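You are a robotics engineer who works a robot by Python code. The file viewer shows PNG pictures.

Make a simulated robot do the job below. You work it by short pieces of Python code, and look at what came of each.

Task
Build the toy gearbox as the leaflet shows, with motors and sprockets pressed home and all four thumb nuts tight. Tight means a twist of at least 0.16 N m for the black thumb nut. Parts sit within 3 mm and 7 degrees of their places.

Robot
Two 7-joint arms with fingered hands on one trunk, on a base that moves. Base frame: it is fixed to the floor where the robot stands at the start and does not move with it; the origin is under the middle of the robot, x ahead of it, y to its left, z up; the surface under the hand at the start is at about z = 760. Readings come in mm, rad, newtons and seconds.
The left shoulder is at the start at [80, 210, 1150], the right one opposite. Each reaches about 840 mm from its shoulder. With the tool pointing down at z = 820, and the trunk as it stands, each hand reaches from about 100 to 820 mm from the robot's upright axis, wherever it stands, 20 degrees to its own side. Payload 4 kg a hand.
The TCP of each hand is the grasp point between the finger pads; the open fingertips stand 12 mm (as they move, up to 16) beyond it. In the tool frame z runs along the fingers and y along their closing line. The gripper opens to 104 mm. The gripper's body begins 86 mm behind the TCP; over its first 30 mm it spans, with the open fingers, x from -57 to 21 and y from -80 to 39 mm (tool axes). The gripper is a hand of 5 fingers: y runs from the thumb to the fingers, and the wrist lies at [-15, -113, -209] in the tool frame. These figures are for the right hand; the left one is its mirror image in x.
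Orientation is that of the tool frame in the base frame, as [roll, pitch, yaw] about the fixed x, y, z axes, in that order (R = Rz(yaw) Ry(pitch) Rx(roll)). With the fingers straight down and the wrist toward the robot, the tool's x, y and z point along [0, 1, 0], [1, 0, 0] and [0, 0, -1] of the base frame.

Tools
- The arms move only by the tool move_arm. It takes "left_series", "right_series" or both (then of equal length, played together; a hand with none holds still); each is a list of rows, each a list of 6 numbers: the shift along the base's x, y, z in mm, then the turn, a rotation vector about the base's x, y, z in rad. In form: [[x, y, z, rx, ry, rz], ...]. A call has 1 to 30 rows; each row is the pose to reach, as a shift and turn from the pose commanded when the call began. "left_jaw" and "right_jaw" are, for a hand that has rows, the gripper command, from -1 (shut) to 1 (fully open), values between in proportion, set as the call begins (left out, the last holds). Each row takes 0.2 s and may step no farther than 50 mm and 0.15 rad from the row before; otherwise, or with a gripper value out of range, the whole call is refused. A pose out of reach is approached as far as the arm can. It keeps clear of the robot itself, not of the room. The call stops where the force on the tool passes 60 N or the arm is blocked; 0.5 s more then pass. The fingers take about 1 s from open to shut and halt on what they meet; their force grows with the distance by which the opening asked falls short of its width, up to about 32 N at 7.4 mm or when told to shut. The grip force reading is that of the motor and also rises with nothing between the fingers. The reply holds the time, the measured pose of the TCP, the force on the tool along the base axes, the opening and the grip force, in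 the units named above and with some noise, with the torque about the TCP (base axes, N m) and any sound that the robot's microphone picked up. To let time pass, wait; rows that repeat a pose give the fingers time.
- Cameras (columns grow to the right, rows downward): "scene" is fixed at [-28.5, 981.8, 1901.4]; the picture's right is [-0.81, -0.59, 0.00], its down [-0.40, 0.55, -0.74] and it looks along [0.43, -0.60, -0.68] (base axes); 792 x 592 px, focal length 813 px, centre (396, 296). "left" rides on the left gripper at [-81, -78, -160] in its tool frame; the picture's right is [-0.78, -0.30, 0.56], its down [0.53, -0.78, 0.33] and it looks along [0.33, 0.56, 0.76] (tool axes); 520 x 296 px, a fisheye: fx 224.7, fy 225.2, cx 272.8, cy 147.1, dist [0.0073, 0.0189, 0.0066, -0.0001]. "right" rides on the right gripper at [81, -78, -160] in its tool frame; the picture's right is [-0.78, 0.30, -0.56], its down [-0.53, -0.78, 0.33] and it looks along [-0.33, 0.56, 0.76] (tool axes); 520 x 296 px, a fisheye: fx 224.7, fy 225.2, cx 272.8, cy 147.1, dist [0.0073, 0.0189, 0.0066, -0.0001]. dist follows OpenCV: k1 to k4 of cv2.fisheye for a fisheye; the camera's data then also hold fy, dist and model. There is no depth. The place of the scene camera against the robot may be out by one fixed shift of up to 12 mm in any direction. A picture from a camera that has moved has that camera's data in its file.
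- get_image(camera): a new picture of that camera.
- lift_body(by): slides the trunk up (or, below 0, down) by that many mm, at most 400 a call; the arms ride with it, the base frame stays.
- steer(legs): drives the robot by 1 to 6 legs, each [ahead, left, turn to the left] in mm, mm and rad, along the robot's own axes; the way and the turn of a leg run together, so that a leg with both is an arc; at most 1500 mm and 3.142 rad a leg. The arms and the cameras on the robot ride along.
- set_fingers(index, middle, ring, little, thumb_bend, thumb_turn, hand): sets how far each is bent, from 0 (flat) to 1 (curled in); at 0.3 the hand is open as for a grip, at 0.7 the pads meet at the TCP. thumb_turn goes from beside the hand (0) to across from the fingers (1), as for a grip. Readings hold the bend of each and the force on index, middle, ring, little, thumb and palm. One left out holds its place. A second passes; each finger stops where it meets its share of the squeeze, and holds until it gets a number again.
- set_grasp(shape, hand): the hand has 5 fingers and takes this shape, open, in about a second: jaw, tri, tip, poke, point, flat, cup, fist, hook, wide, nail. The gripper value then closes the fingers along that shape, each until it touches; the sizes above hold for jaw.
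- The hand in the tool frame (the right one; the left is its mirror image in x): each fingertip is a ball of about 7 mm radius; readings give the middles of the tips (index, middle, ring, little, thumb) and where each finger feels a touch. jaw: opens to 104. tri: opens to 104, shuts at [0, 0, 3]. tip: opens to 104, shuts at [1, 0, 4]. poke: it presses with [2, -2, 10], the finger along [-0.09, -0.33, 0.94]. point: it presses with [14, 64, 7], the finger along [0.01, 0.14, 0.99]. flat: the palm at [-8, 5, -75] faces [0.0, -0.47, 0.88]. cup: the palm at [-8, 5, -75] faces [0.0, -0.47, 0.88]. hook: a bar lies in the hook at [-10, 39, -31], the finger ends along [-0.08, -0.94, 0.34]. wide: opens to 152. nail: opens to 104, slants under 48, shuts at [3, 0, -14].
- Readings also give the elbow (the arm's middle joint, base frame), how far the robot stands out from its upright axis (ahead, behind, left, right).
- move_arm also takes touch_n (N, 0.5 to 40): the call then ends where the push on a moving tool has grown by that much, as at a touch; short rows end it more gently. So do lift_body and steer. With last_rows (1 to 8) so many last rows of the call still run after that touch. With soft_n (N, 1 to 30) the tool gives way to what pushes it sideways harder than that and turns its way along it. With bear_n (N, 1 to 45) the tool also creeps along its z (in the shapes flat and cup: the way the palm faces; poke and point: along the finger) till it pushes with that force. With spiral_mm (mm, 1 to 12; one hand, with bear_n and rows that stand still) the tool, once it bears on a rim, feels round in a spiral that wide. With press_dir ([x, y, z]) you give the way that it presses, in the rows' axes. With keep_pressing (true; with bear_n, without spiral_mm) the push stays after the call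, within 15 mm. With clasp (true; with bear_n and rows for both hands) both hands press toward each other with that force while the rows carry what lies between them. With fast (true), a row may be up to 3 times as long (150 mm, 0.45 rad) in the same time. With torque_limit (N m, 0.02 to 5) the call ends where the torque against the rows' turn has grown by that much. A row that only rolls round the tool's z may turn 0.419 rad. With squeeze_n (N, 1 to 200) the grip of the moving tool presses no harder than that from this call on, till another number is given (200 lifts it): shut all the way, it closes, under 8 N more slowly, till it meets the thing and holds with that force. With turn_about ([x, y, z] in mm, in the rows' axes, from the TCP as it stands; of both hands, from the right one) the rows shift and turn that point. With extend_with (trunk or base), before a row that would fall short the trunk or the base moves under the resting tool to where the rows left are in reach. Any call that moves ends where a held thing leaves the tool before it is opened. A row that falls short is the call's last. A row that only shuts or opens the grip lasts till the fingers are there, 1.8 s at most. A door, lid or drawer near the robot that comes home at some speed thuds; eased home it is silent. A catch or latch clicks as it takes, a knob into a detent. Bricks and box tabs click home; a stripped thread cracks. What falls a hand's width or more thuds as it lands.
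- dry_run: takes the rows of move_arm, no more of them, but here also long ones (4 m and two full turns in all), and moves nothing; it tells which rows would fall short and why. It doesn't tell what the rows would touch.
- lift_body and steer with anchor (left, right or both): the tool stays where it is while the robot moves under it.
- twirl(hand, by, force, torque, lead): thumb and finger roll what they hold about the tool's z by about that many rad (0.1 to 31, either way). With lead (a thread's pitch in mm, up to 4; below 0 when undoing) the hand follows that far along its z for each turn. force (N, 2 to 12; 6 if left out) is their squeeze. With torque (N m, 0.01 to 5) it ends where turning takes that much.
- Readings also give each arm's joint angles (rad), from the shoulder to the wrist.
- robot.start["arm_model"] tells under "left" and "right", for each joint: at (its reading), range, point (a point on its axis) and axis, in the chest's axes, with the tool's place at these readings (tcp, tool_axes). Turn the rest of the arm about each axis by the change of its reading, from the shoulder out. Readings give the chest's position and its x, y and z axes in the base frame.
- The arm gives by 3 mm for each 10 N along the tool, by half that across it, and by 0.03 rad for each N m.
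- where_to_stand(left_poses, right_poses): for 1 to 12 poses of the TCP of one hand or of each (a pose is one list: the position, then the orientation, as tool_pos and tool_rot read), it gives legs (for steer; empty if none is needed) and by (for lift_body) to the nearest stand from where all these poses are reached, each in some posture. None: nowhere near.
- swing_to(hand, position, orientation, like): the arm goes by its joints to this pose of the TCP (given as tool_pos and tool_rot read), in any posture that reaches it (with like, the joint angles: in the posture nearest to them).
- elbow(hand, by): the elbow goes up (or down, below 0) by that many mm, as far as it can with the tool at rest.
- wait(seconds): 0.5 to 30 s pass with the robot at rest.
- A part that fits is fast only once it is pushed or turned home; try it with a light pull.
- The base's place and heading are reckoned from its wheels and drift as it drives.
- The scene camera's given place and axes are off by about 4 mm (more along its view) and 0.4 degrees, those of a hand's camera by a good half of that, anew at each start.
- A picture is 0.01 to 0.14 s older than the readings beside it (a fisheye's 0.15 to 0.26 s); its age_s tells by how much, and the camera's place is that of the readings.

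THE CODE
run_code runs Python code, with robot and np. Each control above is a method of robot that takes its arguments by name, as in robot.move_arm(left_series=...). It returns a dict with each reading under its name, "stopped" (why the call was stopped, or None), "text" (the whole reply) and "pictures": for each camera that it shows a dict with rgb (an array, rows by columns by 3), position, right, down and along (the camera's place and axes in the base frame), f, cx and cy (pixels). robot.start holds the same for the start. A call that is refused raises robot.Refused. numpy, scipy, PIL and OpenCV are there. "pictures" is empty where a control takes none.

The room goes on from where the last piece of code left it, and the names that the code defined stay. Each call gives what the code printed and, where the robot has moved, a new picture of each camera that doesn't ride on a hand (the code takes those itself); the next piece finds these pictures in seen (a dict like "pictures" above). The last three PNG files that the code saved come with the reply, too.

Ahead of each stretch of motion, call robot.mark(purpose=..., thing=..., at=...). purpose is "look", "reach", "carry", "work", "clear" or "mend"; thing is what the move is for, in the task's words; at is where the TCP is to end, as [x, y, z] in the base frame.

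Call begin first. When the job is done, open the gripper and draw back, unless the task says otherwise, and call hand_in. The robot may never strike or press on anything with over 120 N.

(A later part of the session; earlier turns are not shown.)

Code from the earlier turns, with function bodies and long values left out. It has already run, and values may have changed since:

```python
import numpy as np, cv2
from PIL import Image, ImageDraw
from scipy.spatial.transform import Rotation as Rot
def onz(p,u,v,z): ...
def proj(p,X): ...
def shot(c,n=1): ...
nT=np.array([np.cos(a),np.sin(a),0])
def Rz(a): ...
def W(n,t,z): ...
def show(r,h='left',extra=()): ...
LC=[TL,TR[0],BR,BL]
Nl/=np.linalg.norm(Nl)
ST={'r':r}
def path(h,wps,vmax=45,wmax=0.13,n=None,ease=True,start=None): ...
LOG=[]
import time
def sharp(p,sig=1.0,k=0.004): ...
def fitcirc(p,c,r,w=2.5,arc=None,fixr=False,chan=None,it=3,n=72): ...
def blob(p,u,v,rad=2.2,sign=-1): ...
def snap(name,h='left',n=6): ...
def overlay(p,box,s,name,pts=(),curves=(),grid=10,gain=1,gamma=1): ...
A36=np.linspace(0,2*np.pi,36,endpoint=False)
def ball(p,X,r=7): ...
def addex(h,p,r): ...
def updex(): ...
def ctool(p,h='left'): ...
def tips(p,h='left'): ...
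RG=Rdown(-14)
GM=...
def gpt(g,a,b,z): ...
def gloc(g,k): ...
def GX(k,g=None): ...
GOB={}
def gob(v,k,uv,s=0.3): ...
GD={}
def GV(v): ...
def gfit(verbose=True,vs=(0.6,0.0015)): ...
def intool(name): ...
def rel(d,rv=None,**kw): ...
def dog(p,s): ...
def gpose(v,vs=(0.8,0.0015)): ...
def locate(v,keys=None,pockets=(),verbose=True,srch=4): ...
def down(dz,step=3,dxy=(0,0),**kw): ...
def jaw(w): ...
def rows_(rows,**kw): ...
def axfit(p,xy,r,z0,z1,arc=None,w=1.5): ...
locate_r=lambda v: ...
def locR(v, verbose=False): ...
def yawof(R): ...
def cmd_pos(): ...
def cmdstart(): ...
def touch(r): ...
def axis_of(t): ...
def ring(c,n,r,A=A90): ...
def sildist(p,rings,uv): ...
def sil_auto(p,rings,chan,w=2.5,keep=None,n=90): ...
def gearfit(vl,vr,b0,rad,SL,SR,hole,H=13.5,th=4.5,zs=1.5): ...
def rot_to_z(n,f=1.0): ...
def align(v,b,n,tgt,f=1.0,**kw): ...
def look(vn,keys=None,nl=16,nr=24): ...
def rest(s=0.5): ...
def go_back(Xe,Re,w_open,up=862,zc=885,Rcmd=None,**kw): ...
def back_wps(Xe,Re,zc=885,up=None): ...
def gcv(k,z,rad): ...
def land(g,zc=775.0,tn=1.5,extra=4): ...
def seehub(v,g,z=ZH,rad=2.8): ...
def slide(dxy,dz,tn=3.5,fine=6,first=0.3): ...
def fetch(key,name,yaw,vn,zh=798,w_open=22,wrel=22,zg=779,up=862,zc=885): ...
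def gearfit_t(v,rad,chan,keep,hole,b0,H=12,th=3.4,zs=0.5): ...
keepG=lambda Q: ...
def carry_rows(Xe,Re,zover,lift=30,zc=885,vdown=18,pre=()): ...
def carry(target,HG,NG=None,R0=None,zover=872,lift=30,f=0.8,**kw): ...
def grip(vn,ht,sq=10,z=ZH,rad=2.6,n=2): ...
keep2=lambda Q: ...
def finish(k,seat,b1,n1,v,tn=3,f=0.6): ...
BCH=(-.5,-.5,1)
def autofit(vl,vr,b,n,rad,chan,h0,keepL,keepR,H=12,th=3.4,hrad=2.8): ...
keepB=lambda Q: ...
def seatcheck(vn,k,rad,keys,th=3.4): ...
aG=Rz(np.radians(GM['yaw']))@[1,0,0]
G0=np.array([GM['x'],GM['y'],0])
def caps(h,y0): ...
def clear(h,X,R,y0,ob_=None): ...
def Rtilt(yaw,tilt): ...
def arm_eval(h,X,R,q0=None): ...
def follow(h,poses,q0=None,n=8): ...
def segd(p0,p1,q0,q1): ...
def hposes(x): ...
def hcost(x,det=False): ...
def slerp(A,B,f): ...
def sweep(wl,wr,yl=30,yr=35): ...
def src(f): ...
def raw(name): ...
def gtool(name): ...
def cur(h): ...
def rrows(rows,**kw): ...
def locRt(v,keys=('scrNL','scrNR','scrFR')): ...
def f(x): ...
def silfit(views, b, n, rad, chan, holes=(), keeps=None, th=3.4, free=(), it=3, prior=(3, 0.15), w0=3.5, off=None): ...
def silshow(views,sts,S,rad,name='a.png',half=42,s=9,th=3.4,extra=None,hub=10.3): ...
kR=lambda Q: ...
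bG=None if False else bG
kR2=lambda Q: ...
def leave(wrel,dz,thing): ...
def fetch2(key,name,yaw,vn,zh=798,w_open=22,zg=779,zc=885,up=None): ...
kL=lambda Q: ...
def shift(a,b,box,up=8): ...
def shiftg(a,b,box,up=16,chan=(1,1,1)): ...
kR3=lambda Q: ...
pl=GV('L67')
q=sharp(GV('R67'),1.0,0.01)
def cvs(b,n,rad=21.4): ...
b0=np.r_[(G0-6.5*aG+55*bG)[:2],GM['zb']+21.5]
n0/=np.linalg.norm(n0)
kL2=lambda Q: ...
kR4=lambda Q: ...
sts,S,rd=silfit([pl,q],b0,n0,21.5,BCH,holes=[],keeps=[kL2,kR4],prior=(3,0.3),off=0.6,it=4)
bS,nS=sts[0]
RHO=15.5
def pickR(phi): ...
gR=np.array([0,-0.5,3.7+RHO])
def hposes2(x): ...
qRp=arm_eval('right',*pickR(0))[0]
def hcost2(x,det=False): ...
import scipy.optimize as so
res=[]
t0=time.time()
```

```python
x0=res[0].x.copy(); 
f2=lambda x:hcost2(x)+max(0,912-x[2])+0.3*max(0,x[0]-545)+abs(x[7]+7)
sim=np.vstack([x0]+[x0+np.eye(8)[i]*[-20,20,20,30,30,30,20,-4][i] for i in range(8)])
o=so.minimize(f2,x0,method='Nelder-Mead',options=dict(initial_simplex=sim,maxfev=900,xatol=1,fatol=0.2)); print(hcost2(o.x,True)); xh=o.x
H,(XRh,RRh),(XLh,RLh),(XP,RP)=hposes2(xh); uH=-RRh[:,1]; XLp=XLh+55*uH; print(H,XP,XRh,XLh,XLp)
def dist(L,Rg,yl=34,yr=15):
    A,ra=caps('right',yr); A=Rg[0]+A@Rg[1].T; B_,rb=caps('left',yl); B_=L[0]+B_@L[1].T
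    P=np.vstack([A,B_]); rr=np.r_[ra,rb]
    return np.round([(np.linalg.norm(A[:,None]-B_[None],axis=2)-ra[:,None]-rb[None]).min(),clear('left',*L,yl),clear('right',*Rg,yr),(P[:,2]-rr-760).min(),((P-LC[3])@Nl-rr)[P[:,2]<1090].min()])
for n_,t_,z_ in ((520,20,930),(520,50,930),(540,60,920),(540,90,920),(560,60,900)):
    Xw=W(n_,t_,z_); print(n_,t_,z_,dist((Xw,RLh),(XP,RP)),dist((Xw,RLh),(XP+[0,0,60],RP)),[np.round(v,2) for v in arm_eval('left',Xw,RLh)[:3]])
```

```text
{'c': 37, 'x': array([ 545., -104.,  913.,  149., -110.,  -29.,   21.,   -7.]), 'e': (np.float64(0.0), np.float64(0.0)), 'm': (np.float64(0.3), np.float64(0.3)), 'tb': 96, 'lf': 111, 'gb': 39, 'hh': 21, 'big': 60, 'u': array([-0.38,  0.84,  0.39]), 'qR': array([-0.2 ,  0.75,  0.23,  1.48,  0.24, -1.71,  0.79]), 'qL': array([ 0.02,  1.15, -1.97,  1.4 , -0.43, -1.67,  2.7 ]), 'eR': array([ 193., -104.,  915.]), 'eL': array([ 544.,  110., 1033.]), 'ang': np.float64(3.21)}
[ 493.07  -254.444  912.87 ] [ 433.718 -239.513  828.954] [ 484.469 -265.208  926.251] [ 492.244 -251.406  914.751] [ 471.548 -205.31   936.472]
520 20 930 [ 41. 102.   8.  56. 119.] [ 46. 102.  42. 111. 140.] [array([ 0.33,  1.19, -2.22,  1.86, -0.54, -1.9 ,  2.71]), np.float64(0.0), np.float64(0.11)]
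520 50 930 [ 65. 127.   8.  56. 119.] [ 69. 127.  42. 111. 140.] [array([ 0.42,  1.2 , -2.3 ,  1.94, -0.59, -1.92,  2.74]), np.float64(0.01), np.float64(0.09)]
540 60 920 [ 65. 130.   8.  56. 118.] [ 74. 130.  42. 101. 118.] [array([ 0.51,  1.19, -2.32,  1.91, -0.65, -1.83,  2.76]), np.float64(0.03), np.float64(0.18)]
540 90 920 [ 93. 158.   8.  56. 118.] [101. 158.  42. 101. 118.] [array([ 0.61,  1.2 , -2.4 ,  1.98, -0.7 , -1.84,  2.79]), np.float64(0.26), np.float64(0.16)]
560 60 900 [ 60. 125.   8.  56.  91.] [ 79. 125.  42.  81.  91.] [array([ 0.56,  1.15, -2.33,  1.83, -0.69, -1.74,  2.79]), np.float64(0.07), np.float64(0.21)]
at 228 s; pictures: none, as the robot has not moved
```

```python
def cur(h,n=6):
    p=shot(h,n); return ctool(p,h)
def both(wl,wr,dl=0,dr=0,yl=34,yr=15,vl=42,vr=42,verbose=True):
    (XL0,RL0),(XRc,RRc)=cur('left'),cur('right')
    rl=np.vstack([np.zeros((dl,6)),path('left',wl,vmax=vl,wmax=0.125,start=(XL0,RL0))]); rr_=np.vstack([np.zeros((dr,6)),path('right',wr,vmax=vr,wmax=0.125,start=(XRc,RRc))])
    N=max(len(rl),len(rr_)); rr_=np.vstack([rr_]+[rr_[-1:]]*(N-len(rr_))); rl=np.vstack([rl]+[rl[-1:]]*(N-len(rl)))
    for a_,b_ in zip(rl,rr_):
        L=(XL0+a_[:3],Rot.from_rotvec(a_[3:]).as_matrix()@RL0); Rg=(XRc+b_[:3],Rot.from_rotvec(b_[3:]).as_matrix()@RRc)
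        if verbose: print(L[0].round(),Rg[0].round(),dist(L,Rg,yl,yr))
    print(robot.dry_run(left_series=rl.tolist(),right_series=rr_.tolist())['text'][:200].split('\n')[0])
    return rl,rr_
def go2(rl,rr_,**kw):
    ST['r']=r=robot.move_arm(left_series=rl.tolist(),right_series=rr_.tolist(),**kw); LOG.append(r); return r
XLw=W(540,60,920); XL0,RL0=cur('left'); XRc,RRc=cur('right'); XRa=XP-RP[:,2]*42
wl=[(W(515,-10,912),slerp(RL0,RLh,0.45)),(XLw,RLh)]
wr=[(XRc+[35,15,45],slerp(RRc,RP,0.3)),(XRa+[-45,-35,18],slerp(RRc,RP,0.85)),(XRa,RP)]
rl,rr_=both(wl,wr,dr=4,yr=25,vr=30)
```

```text
[ 436. -206.  894.] [ 236. -382.  831.] [149.  43. 124.  49. 141.]
[ 451. -194.  899.] [ 236. -382.  831.] [158.  49. 124.  49. 135.]
[ 465. -182.  904.] [ 236. -382.  831.] [170.  58. 124.  49. 131.]
[ 478. -170.  908.] [ 236. -382.  831.] [182.  69. 124.  49. 127.]
[ 489. -158.  912.] [ 243. -379.  845.] [182.  80. 116.  63. 124.]
[ 499. -147.  914.] [ 259. -373.  868.] [172.  89. 102.  87. 121.]
[ 508. -136.  916.] [ 280. -362.  878.] [164.  97.  83.  98. 120.]
[ 516. -126.  917.] [ 303. -344.  882.] [153. 105.  66. 103. 118.]
[ 523. -115.  919.] [ 324. -325.  885.] [144. 114.  60. 107. 118.]
[ 530. -105.  920.] [ 346. -306.  887.] [136. 122.  51. 110. 117.]
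[533. -99. 920.] [ 367. -286.  888.] [123. 128.  47. 109. 118.]
[535. -96. 920.] [ 389. -267.  889.] [105. 130.  46. 101. 118.]
[535. -96. 920.] [ 411. -250.  882.] [ 82. 130.  39. 101. 118.]
[535. -96. 920.] [ 426. -239.  874.] [ 68. 130.  31. 101. 118.]
[535. -96. 920.] [ 432. -234.  871.] [ 62. 130.  24.  97. 118.]
every row is in reach
at 228 s; pictures: scene
```

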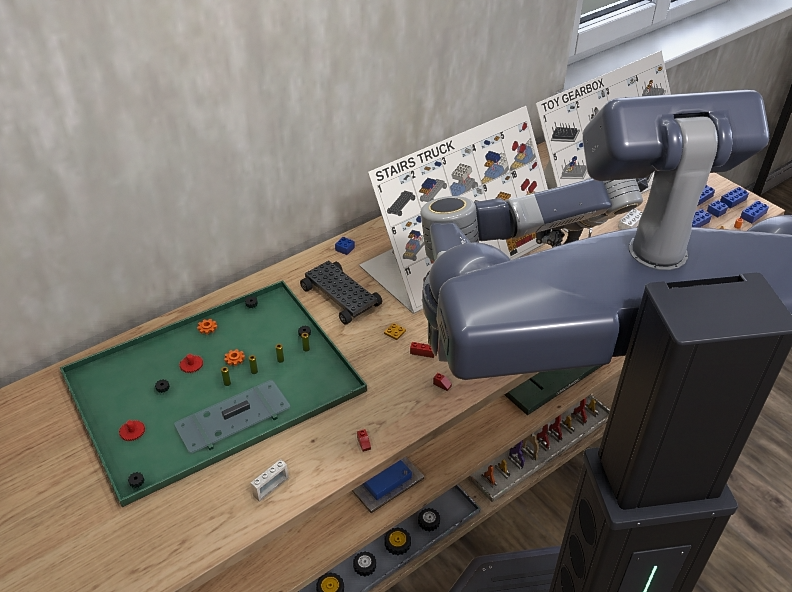

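```python
robot.mark(purpose='mend',thing='fallen second blue gear',at=[round(float(x)) for x in XP])
r=go2(rl,rr_,left_jaw=jaw(56),right_jaw=jaw(17)); r=rest(); show(r,'left',('fingertips',)); show(r,'right',('fingertips',))
snap('R68','right',16); snap('L68','left',16); addex('right',R68,r); addex('left',L68,r); updex()
pr,pl=raw('R68'),raw('L68'); allk=['scrNL','scrNR','scrFR','scrFL','postNR','postFR','postNL','postFL','pinyN','pinbN','pinrN','pinrF','pinyF','pinwN','pinwF','pinbF']
u,v_=np.round(proj(pr,bS)).astype(int)
im1=overlay(sharp(pr,1.0,0.01),(u-100,v_-100,u+60,v_+60),5,None,pts=[GX(k) for k in allk],curves=cvs(bS,nS),gamma=0.8)
u,v_=np.round(proj(pl,bS)).astype(int)
im2=overlay(pl,(u-60,v_-80,u+100,v_+80),5,None,pts=[GX(k) for k in allk],curves=cvs(bS,nS)+[ball(pl,t) for t in tips(R68,'right')[[0,4]]],gamma=0.8)
im=Image.new('RGB',(1600,800)); im.paste(im1,(0,0)); im.paste(im2,(800,0)); im.save('a.png')
```

```text
stopped: None t 232.3
  tool_pos [535.4, -94.9, 918.7];  tool_rot [2.107, 0.696, 0.785];  force [-0.1, -0.3, 0.2];  wrist_torque [-0.03, -0.04, -0.01];  gripper_width 54.6;  grip_force 0.1;  finger forces [0.0, 0.0, 0.1, 0.1, 0.1, 0.1];  elbow [597.6, 269.8, 1007.3];  fingertips [[0.1, 34.5, 3.3], [8.8, -3.9, -46.6], [24.9, -6.2, -55.0], [36.1, -8.2, -62.3], [-0.3, -36.0, 3.2]];
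stopped: None t 232.3
  tool_pos [430.3, -233.7, 869.9];  tool_rot [3.073, 0.121, 1.298];  force [0.5, 0.3, 0.0];  wrist_torque [-0.03, 0.01, 0.02];  gripper_width 19.1;  grip_force 0.1;  finger forces [0.0, 0.0, 0.0, 0.0, 0.0, 0.0];  elbow [119.9, -74.9, 864.7];  fingertips [[0.6, 15.3, 4.3], [-9.5, -2.7, -46.9], [-25.1, -6.4, -54.5], [-36.9, -7.9, -62.0], [0.3, -16.2, 3.6]];
at 232 s; pictures: scene, a.png
```

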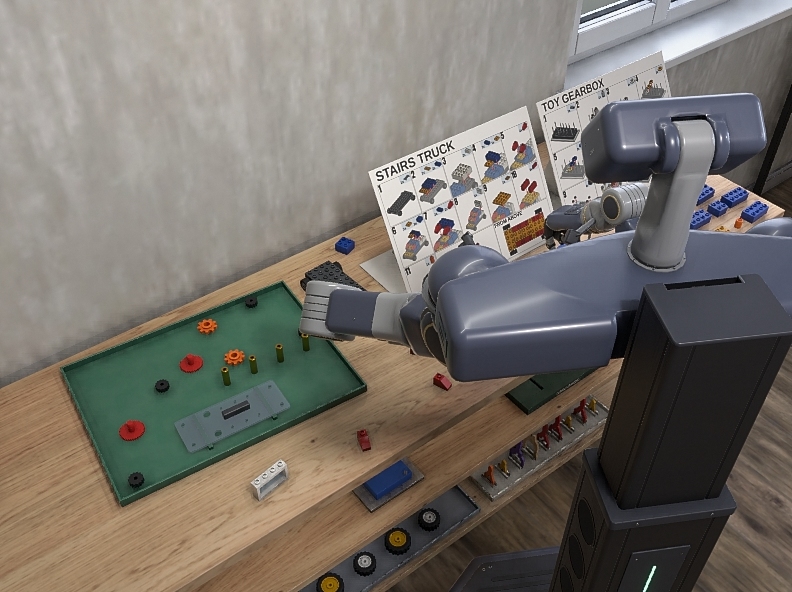

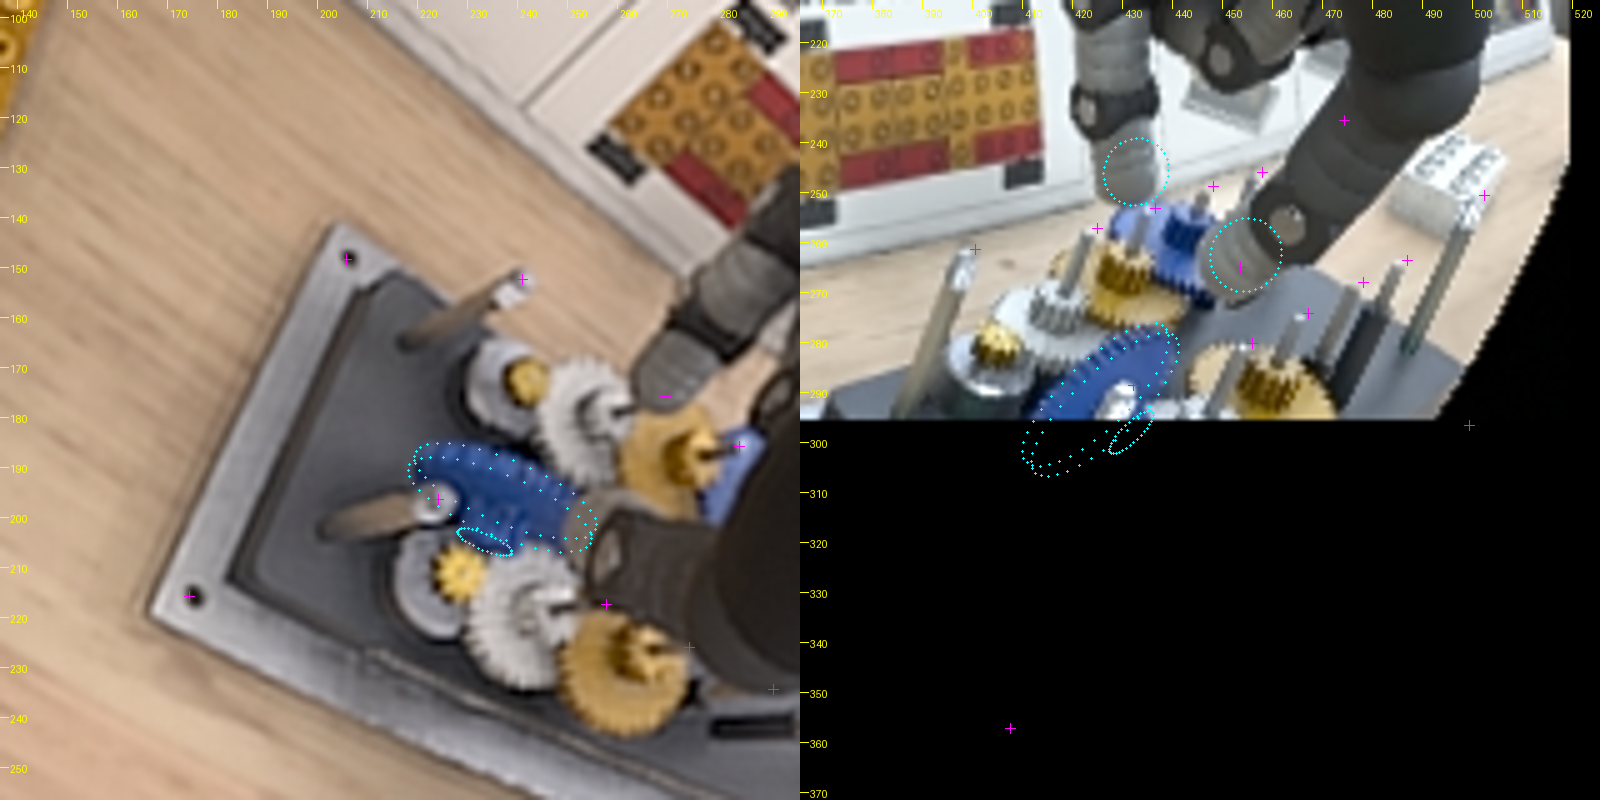

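```python
def locS(v,ks,extra=()):
    GD[v]=np.zeros(6); GOB[v]={}; p=GV(v)
    for k in ks:
        b_=blob(p,*proj(p,GX(k)),rad=3.5,sign=-1); c,rr,e=fitcirc(p,onz(p,*b_,GX(k)[2]),2.8,w=1.6,chan=(-1,-1,-1)); gob(v,k,proj(p,c),0.2); print(k,(proj(p,c)-proj(p,GX(k))).round(1),round(rr,1),round(e,2),end='; ')
    for k,uv in extra: gob(v,k,uv,0.6)
    gpose(v); print(GD[v][:3].round(2))
locS('R68',['scrFL','scrNL'],[('postNL',(224.6,196.3)),('postFL',(241.3,152.5))])
T,R=gtool('R68'); d=bS-R@gR-T; print(d, R.T@nS)
rows=[[d[0]*f,d[1]*f,d[2]*f] for f in (0.2,0.45,0.68,0.85,0.95,1.0)]
r=rrows(rows,touch_n=2); r=rest(); show(r,'right',('fingertips',)); print([l for l in r['text'].split('\n') if 'touch' in l])
snap('R69','right',16); snap('L69','left',16); locS('R69',['scrFL','scrNL']); T,R=gtool('R69'); print('gear in tool',R.T@(bS-T))
pr,pl=GV('R69'),raw('L69'); ft=np.array(r['right_fingertips'])
u,v_=np.round(proj(pr,bS)).astype(int)
im1=overlay(sharp(pr,1.0,0.01),(u-45,v_-40,u+35,v_+40),10,None,pts=[GX(k) for k in allk],curves=cvs(bS,nS)+[ball(pr,T+R@t) for t in ft[[0,4]]],gamma=0.8)
im2=overlay(pl,(390,216,470,296),10,None,pts=[GX(k) for k in allk],curves=cvs(bS,nS)+[ball(pl,T+R@t) for t in ft[[0,4]]],gamma=0.8)
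im=Image.new('RGB',(1600,800)); im.paste(im1,(0,0)); im.paste(im2,(800,0)); im.save('a.png')
```

```text
scrFL [ 0.6 -0.3] 2.1 0.12; scrNL [1. 0.] 2.2 0.11; [-0.39 -0.31 -0.39]
[  2.611  -6.098 -40.503] [-0.001 -1.     0.002]
stopped: None t 235.0
  tool_pos [435.3, -240.2, 827.7];  tool_rot [3.073, 0.121, 1.3];  force [0.1, 0.0, 0.1];  wrist_torque [-0.02, 0.02, 0.04];  gripper_width 19.1;  grip_force 0.0;  finger forces [0.0, 0.1, 0.1, 0.0, 0.0, 0.1];  elbow [104.0, -63.2, 857.3];  fingertips [[0.6, 15.3, 4.3], [-9.5, -2.7, -46.9], [-25.1, -6.4, -54.5], [-36.9, -7.9, -62.0], [0.3, -16.2, 3.6]];
[]
scrFL [1.3 0.7] 2.2 0.08; scrNL [2.  0.6] 2.4 0.11; [-1.3  -0.71 -1.03]
gear in tool [-1.752 -1.372 19.72 ]
at 235 s; pictures: scene, a.png
```

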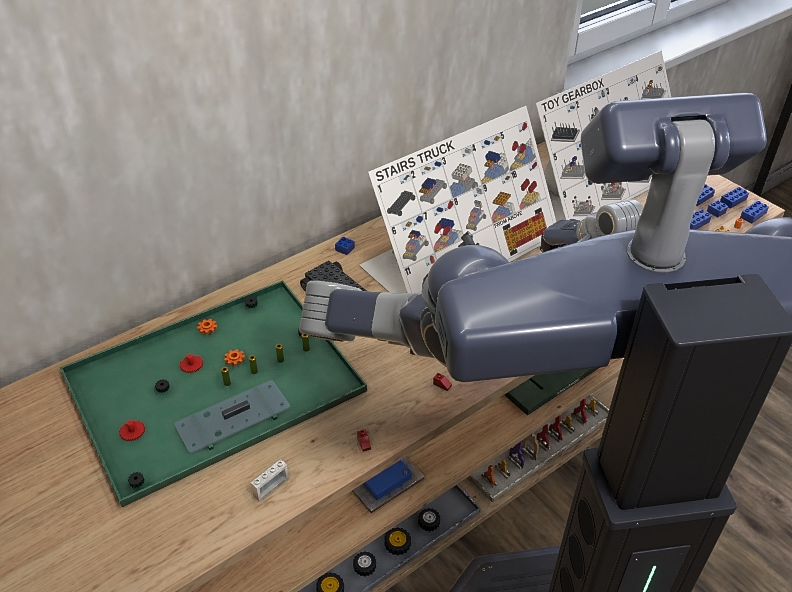

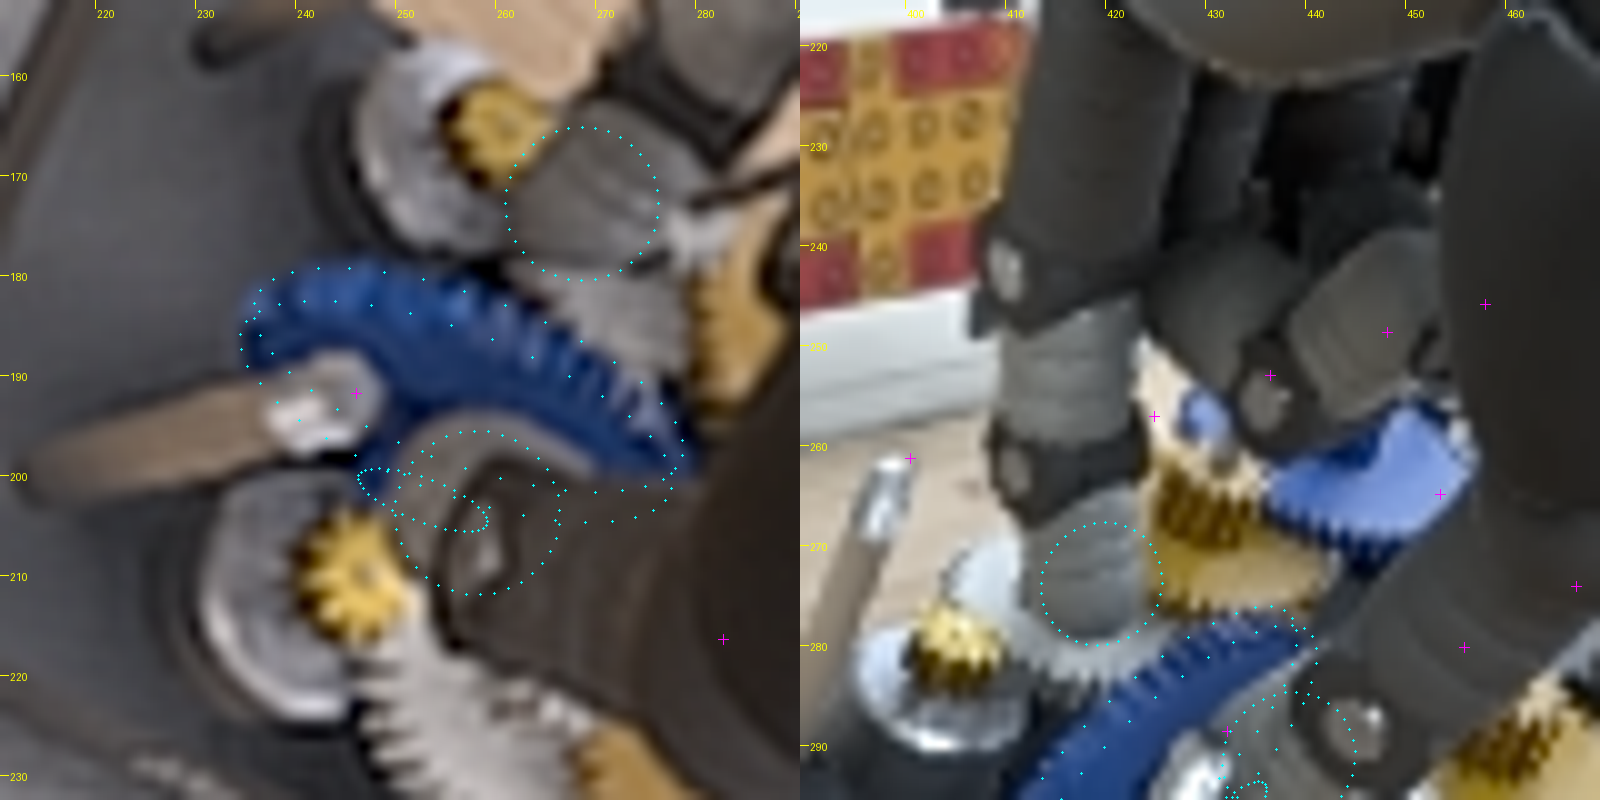

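```python
r=rrows([[0,0,0]]*2,right_jaw=-1,squeeze_n=10); r=rest(); show(r,'right',('fingertips',)); print([l for l in r['text'].split('\n') if 'touch' in l])
snap('R70','right',16); snap('L70','left',12); GD['R70']=GD['R69'].copy(); T,R=gtool('R70')
pr,pl=GV('R70'),raw('L70'); ft=np.array(r['right_fingertips'])
u,v_=np.round(proj(pr,bS)).astype(int)
im1=overlay(sharp(pr,1.0,0.01),(u-45,v_-40,u+35,v_+40),10,None,curves=cvs(bS,nS)+[ball(pr,T+R@t) for t in ft[[0,4]]],gamma=0.8)
im2=overlay(pl,(390,216,470,296),10,None,curves=cvs(bS,nS)+[ball(pl,T+R@t) for t in ft[[0,4]]],gamma=0.8)
im=Image.new('RGB',(1600,800)); im.paste(im1,(0,0)); im.paste(im2,(800,0)); im.save('a.png')
```

```text
stopped: None t 237.4
  tool_pos [435.6, -239.9, 828.0];  tool_rot [3.073, 0.121, 1.298];  force [-0.4, 0.3, -0.3];  wrist_torque [0.01, -0.04, -0.02];  gripper_width 3.0;  grip_force 10.1;  finger forces [8.3, 0.1, 0.0, 0.0, 8.3, 0.0];  elbow [104.0, -63.2, 857.3];  fingertips [[2.6, 4.3, 3.7], [-7.7, -2.8, -57.6], [-25.1, -5.8, -65.4], [-36.3, -6.2, -69.9], [-0.2, -8.1, 1.7]];
['right_touch: [[1.9, 1.0, 3.6], -, -, -, [0.9, -3.0, 2.9]]']
at 237 s; pictures: scene, a.png
```

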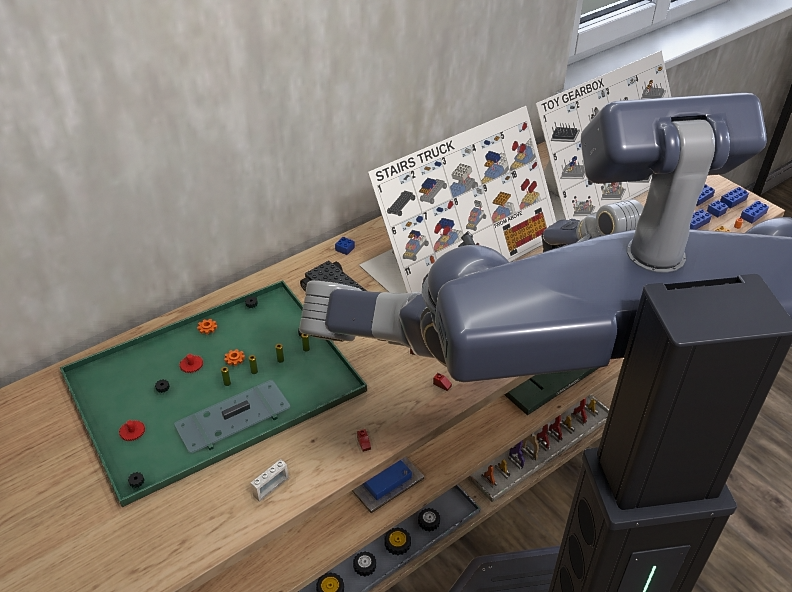

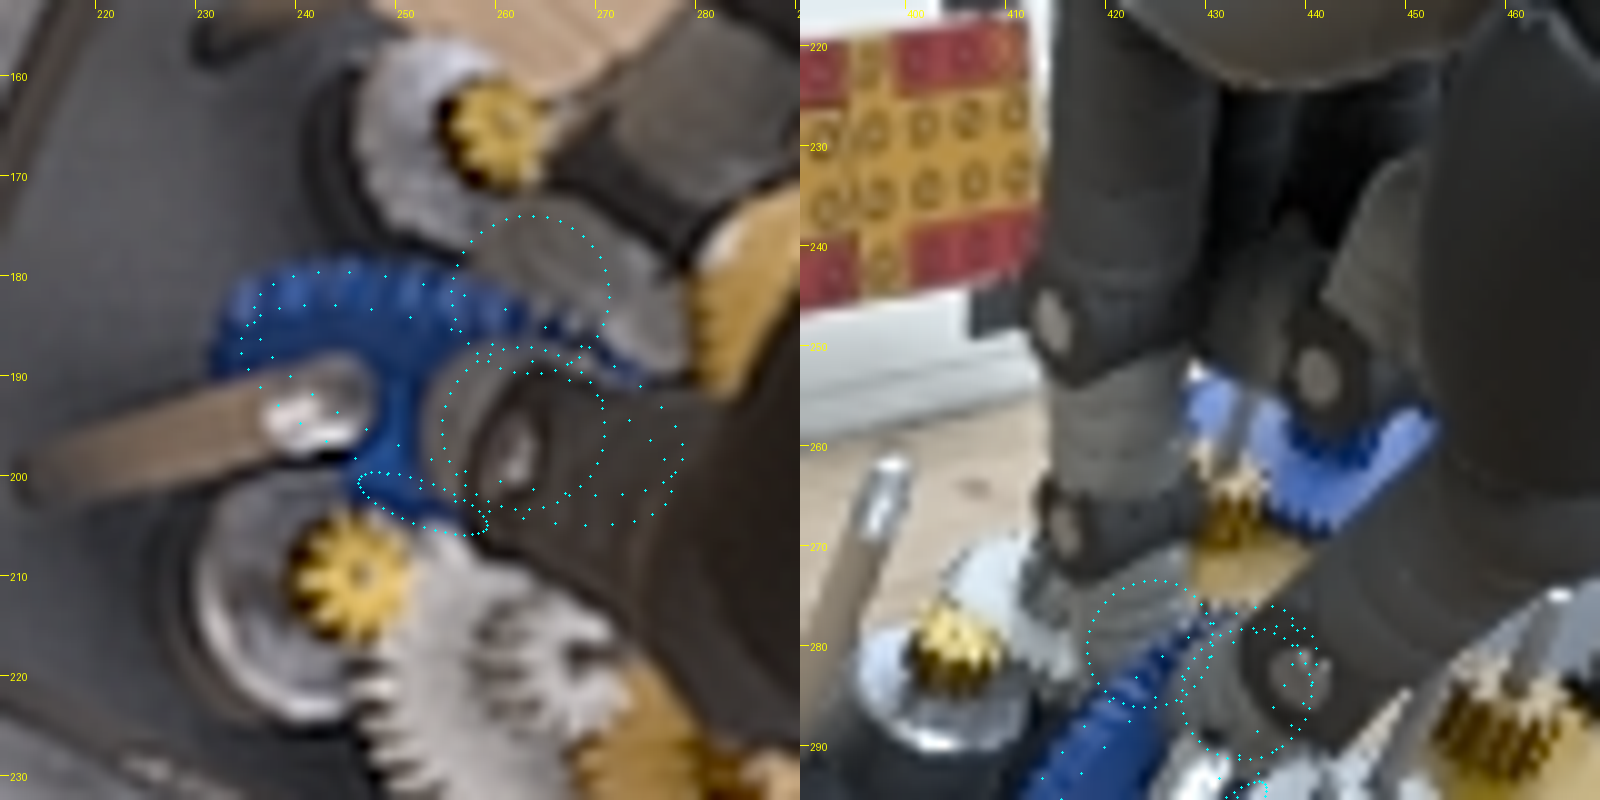

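```python
XRc,RRc=cur('right'); XL0,RL0=cur('left')
# expected skew of the gear in the right pinch
nRt=np.array([-0.2,-0.97,-0.1]); nRt/=np.linalg.norm(nRt); gRt=np.array([0.0,-2.3,19.5])
def relpose(RR,n_t,roll):
    zl=-(RR@n_t); yl=RR[:,0]-(RR[:,0]@zl)*zl; yl/=np.linalg.norm(yl); yl=Rot.from_rotvec(zl*roll).apply(yl); return np.c_[np.cross(yl,zl),yl,zl]
Rm=relpose(RRh,nRt,xh[6]/200); Q=RLh@Rm.T; RRh2=slerp(RRh,Q@RRh,0.6); RLh2=relpose(RRh2,nRt,xh[6]/200)
XRh2=H-RRh2@gRt; XLh2=H-RLh2@[0,-0.7,3.6]; uH=RRh2@nRt; XLp=XLh2+50*uH
print([np.round(v,2) for v in arm_eval('right',XRh2,RRh2)[:3]],[np.round(v,2) for v in arm_eval('left',XLh2,RLh2)[:3]],dist((XLh2,RLh2),(XRh2,RRh2),34,7))
wr=[(XRc+[0,0,30],RRc),(XRc+[0,0,60],RRc),(XRc+[12,-6,85],slerp(RRc,RRh2,0.25)),(XRh2,RRh2)]
wl=[(XLp,RLh2)]
rl,rr_=both(wl,wr,dl=7,yr=7,vr=22,vl=25)
```

```text
[array([-0.23,  0.77,  0.21,  1.5 ,  0.12, -1.75,  0.92]), np.float64(0.05), np.float64(0.26)] [array([ 0.  ,  0.93, -1.7 ,  1.33, -0.71, -1.64,  2.49]), np.float64(0.0), np.float64(0.36)] [ 20.  39.  82.  88. 113.]
[535. -94. 919.] [ 435. -240.  842.] [ 66. 132.  12.  70. 118.]
[535. -94. 919.] [ 435. -240.  863.] [ 69. 132.  24.  91. 118.]
[535. -94. 919.] [ 435. -240.  885.] [ 75. 132.  41.  99. 118.]
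[535. -94. 919.] [ 438. -241.  902.] [ 91. 132.  57.  99. 118.]
[535. -94. 919.] [ 442. -243.  909.] [108. 132.  64.  99. 118.]
[535. -94. 919.] [ 446. -245.  914.] [125. 132.  68.  99. 118.]
[535. -94. 919.] [ 450. -247.  917.] [142. 132.  71.  99. 118.]
[ 529. -105.  920.] [ 455. -249.  919.] [130. 120.  72.  99. 121.]
[ 517. -126.  923.] [ 459. -252.  921.] [106. 100.  74. 101. 127.]
[ 505. -148.  925.] [ 463. -254.  922.] [ 83.  83.  76. 102. 133.]
[ 493. -169.  928.] [ 467. -256.  924.] [ 61.  70.  77. 104. 140.]
[ 481. -190.  931.] [ 472. -259.  925.] [ 43.  63.  79. 105. 137.]
[ 473. -205.  933.] [ 476. -261.  926.] [ 36.  62.  80. 106. 134.]
[ 469. -211.  933.] [ 480. -263.  926.] [ 37.  61.  81. 107. 130.]
[ 469. -211.  933.] [ 483. -265.  926.] [ 38.  61.  82. 107. 127.]
[ 469. -211.  933.] [ 484. -266.  926.] [ 38.  61.  82. 107. 126.]
every row is in reach
at 237 s; pictures: scene
```

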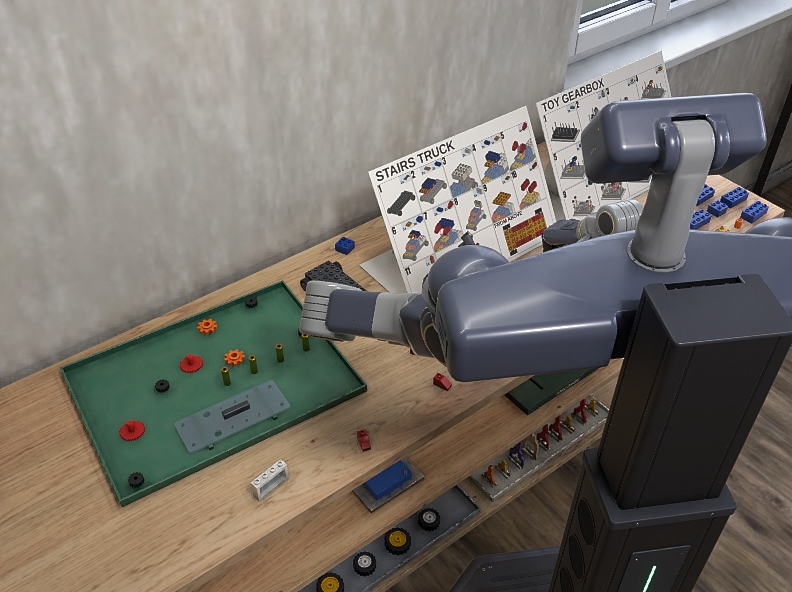

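```python
pre=np.array([[0,0,z,0,0,0] for z in (2.5,7)],float)
rr2=np.vstack([pre,rr_,rr_[-1:]]); rl2=np.vstack([np.zeros((3,6)),rl])
robot.mark(purpose='mend',thing='fallen second blue gear',at=[round(float(x)) for x in XRh2])
r=go2(rl2,rr2,squeeze_n=8); r=rest(); show(r,'left',('fingertips',)); show(r,'right',('fingertips',)); print([l for l in r['text'].split('\n') if 'touch' in l])
snap('R71','right',16); snap('L71','left',16)
pr,pl=raw('R71'),raw('L71'); prs=sharp(pr,1.0,0.01); TR,RR=ctool(R71,'right'); TL,RL=ctool(L71); b=TR+RR@gRt; n=RR@nRt
u,v_=np.round(proj(pl,b)).astype(int)
im1=overlay(pl,(u-50,v_-50,u+50,v_+50),7,None,curves=cvs(b,n),gamma=0.8)
u,v_=np.round(proj(pr,b)).astype(int)
im2=overlay(prs,(u-50,v_-50,u+50,v_+50),7,None,curves=cvs(b,n),gamma=0.8)
im=Image.new('RGB',(1400,700)); im.paste(im1,(0,0)); im.paste(im2,(700,0)); im.save('a.png')
```

```text
stopped: None t 241.9
  tool_pos [467.4, -213.7, 932.6];  tool_rot [2.076, 0.672, 0.845];  force [0.0, -0.7, 0.8];  wrist_torque [-0.01, 0.0, -0.02];  gripper_width 54.6;  grip_force 0.0;  finger forces [0.0, 0.0, 0.1, 0.0, 0.1, 0.1];  elbow [518.9, 157.3, 943.0];  fingertips [[0.1, 34.5, 3.3], [8.8, -3.9, -46.6], [24.9, -6.2, -55.0], [36.1, -8.2, -62.3], [-0.3, -36.0, 3.2]];
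stopped: None t 241.9
  tool_pos [484.2, -266.7, 924.9];  tool_rot [-2.628, -0.561, -0.016];  force [-0.4, 0.7, -0.3];  wrist_torque [0.02, 0.01, 0.02];  gripper_width 1.5;  grip_force 8.5;  finger forces [6.2, 0.0, 0.1, 0.0, 6.3, 0.1];  elbow [204.0, -93.7, 917.4];  fingertips [[1.2, 6.0, 3.4], [-7.8, -2.3, -58.9], [-24.4, -4.4, -65.0], [-37.0, -4.3, -69.8], [0.8, -8.5, 2.4]];
['right_touch: [[0.5, 1.0, 3.7], -, -, -, [0.6, -3.3, 2.4]]']
at 242 s; pictures: scene, a.png
```

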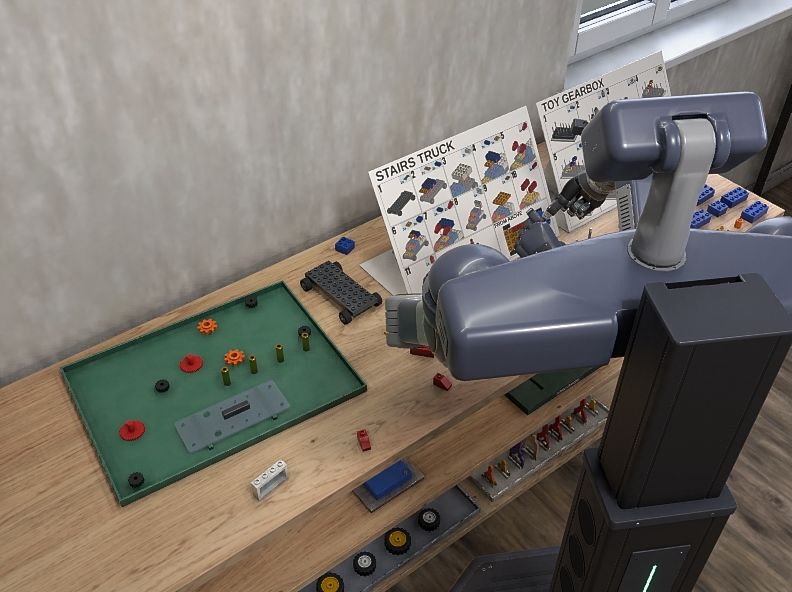

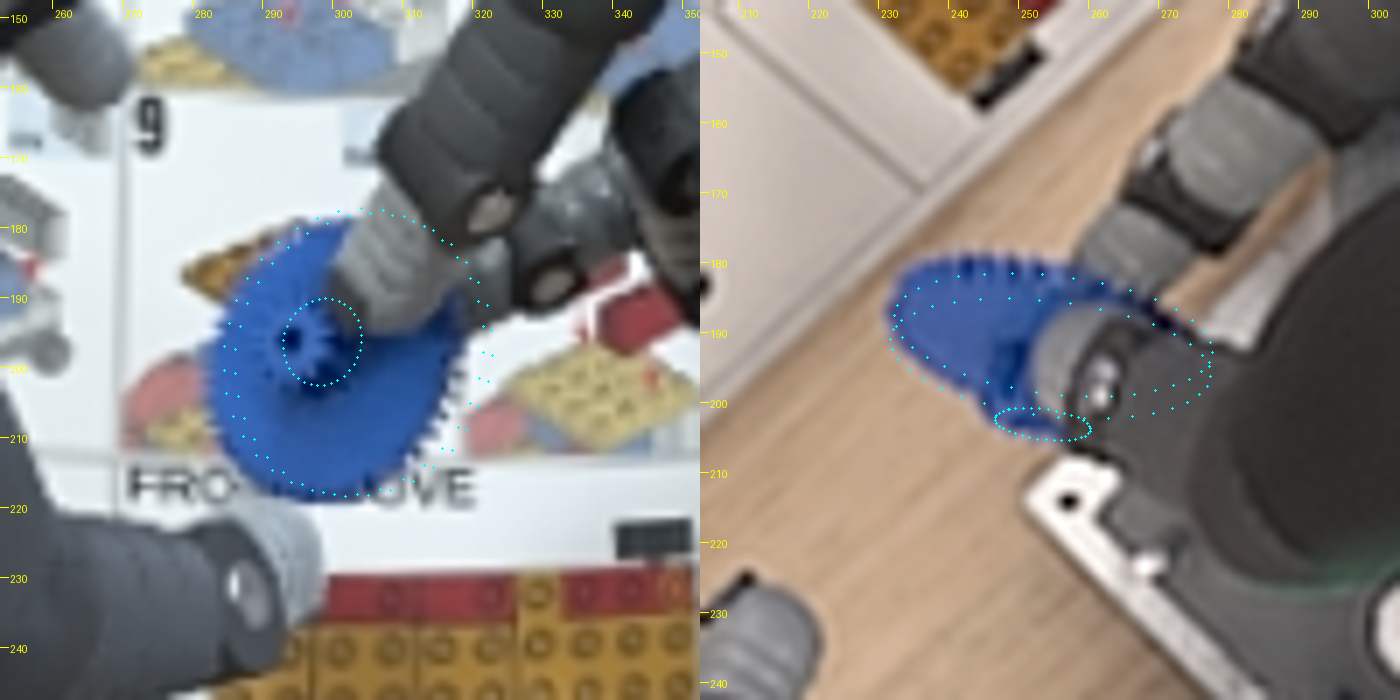

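```python
hl=np.array(blob(pl,292.7,196.1,2.4)); print(hl)
kLa=lambda Q:~((Q[:,0]>299)&(Q[:,1]<195))&(Q[:,1]<217.5)
kRa=lambda Q:(Q[:,0]<256)&~((Q[:,0]>242)&(Q[:,1]>195))|((Q[:,0]>261)&(Q[:,0]<271)&(Q[:,1]<190))
b0=b+ (RL@np.array([2.5,0,-2.0]))
sts,S,rd=silfit([pl,prs],b0,n,21.5,BCH,holes=[(0,10.3,hl)],keeps=[kLa,kRa],prior=(3,0.15),off=1.5,it=4)
print('in left',RL.T@(sts[0][0]-TL),RL.T@sts[0][1],'in right',RR.T@(sts[1][0]-TR),RR.T@sts[1][1])
silshow([pl,prs],sts,S,rd,half=36,s=10,extra=[[ring(s_[0]+10.3*s_[1],s_[1],6.3,A36)] for s_ in sts])
```

```text
[294.088 195.971]
silfit [  2.98  -0.59  -1.11  10.07 -12.25  -0.34  -1.45  -1.96  -0.39] sd [1.73 0.99 0.71 1.55 1.16 0.26 1.73 1.09 1.54] cost 4.7
in left [ 4.694  0.342 54.217] [ 0.026  0.149 -0.989] in right [ 0.393 -1.327 22.353] [-0.045 -0.995 -0.094]
at 242 s; pictures: a.png
```

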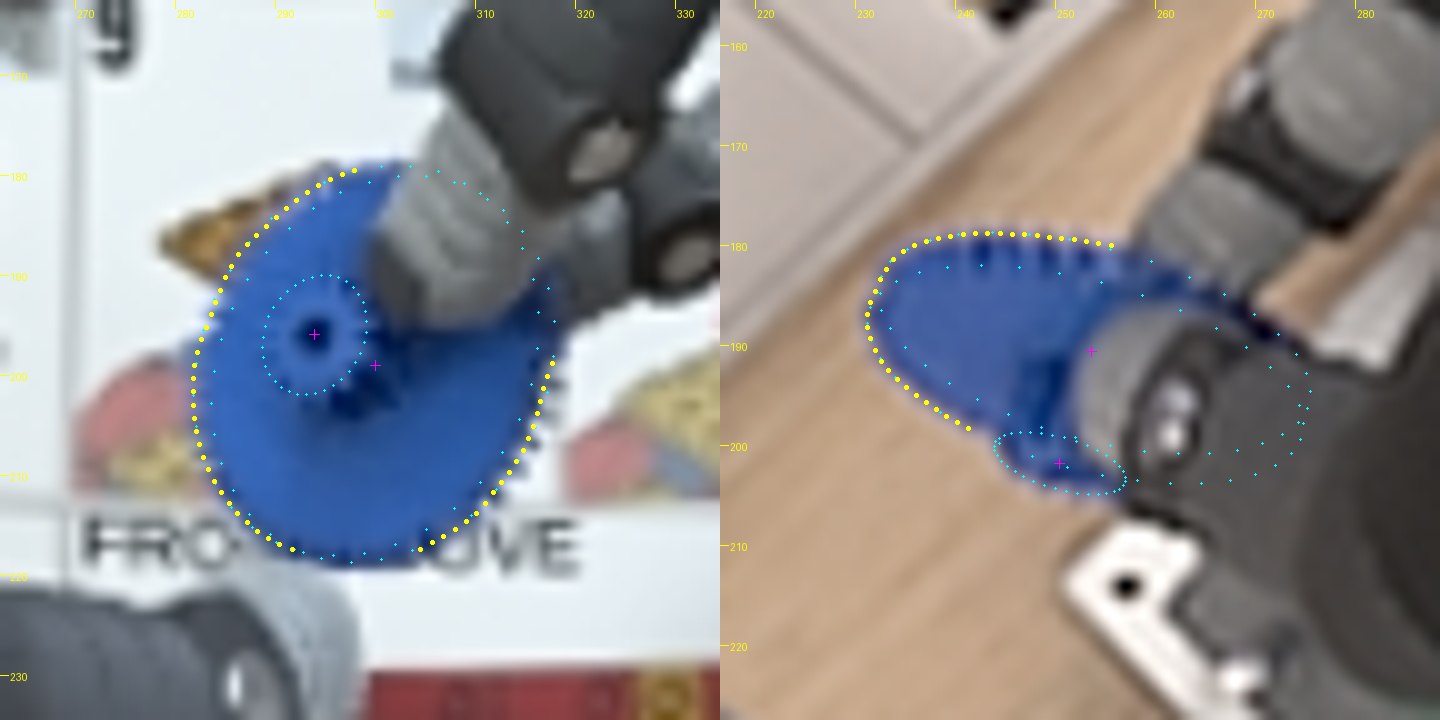

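```python
bL,nG=sts[0]
def align_z(R,zt,f=1.0):
    ax=np.cross(R[:,2],zt); s=np.linalg.norm(ax); return Rot.from_rotvec(ax/s*np.arcsin(s)*f).as_matrix()@R
RLt=align_z(RL,-nG); ftl=np.array(ST['r']['left_fingertips']); pmL=np.array([-0.1,-0.8,3.4]); XLt=bL-RLt@pmL
print([np.round(v,2) for v in arm_eval('left',XLt,RLt)[:3]],dist((XLt,RLt),(TR,RR),35,7))
w=[(XLt+nG*24,RLt),(XLt+nG*10,RLt),(XLt,RLt)]
rows=path('left',w,vmax=12,start=(TL,RL)); print(robot.dry_run(left_series=rows.tolist())['text'][:30])
robot.mark(purpose='mend',thing='fallen second blue gear',at=[round(float(x)) for x in XLt])
r=rows_(rows,touch_n=2); r=rest(); show(r,'left',('fingertips',)); show(r,'right',('fingertips',)); print([l for l in r['text'].split('\n') if 'touch' in l])
snap('R72','right',16); snap('L72','left',16)
gRt=RR.T@(sts[1][0]-TR); nRt=RR.T@sts[1][1]
pr,pl=raw('R72'),raw('L72'); prs=sharp(pr,1.0,0.01); TR,RR=ctool(R72,'right'); TL,RL=ctool(L72)
b=TR+RR@gRt; n=RR@nRt; tl=tips(L72)[[0,4]]; tr=tips(R72,'right')[[0,4]]
u,v_=np.round(proj(pl,b)).astype(int)
im1=overlay(pl,(u-55,v_-50,u+55,v_+50),7,None,curves=cvs(b,n)+[ball(pl,t) for t in list(tl)+list(tr)],gamma=0.8)
u,v_=np.round(proj(pr,b)).astype(int)
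im2=overlay(prs,(u-55,v_-50,u+55,v_+50),7,None,curves=cvs(b,n)+[ball(pr,t) for t in list(tl)+list(tr)],gamma=0.8)
im=Image.new('RGB',(1540,700)); im.paste(im1,(0,0)); im.paste(im2,(770,0)); im.save('a.png')
```

```text
[array([ 0.15,  0.88, -1.66,  1.46, -0.71, -1.45,  2.4 ]), np.float64(0.12), np.float64(0.56)] [ 24.  44.  80. 109. 106.]
every row is in reach
left fin
stopped: None t 245.1
  tool_pos [495.8, -251.3, 912.1];  tool_rot [2.197, 0.685, 0.809];  force [-0.6, 0.3, 0.1];  wrist_torque [-0.01, 0.04, -0.04];  gripper_width 54.6;  grip_force 0.0;  finger forces [0.0, 0.0, 0.0, 0.0, 0.0, 0.0];  elbow [531.7, 168.4, 953.5];  fingertips [[0.1, 34.5, 3.3], [8.8, -3.9, -46.6], [24.9, -6.2, -55.0], [36.1, -8.2, -62.3], [-0.3, -36.0, 3.2]];
stopped: None t 245.1
  tool_pos [484.3, -266.7, 924.8];  tool_rot [-2.628, -0.561, -0.016];  force [-0.7, -0.2, 0.0];  wrist_torque [0.02, 0.01, -0.01];  gripper_width 1.5;  grip_force 7.7;  finger forces [6.4, 0.0, 0.0, 0.0, 6.4, 0.0];  elbow [204.1, -94.0, 918.6];  fingertips [[1.2, 6.0, 3.4], [-7.8, -2.3, -58.9], [-24.4, -4.4, -65.0], [-37.0, -4.3, -69.8], [0.8, -8.5, 2.4]];
['right_touch: [[0.9, 1.7, 3.5], -, -, -, [0.5, -3.5, 2.6]]']
at 245 s; pictures: scene, a.png
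```

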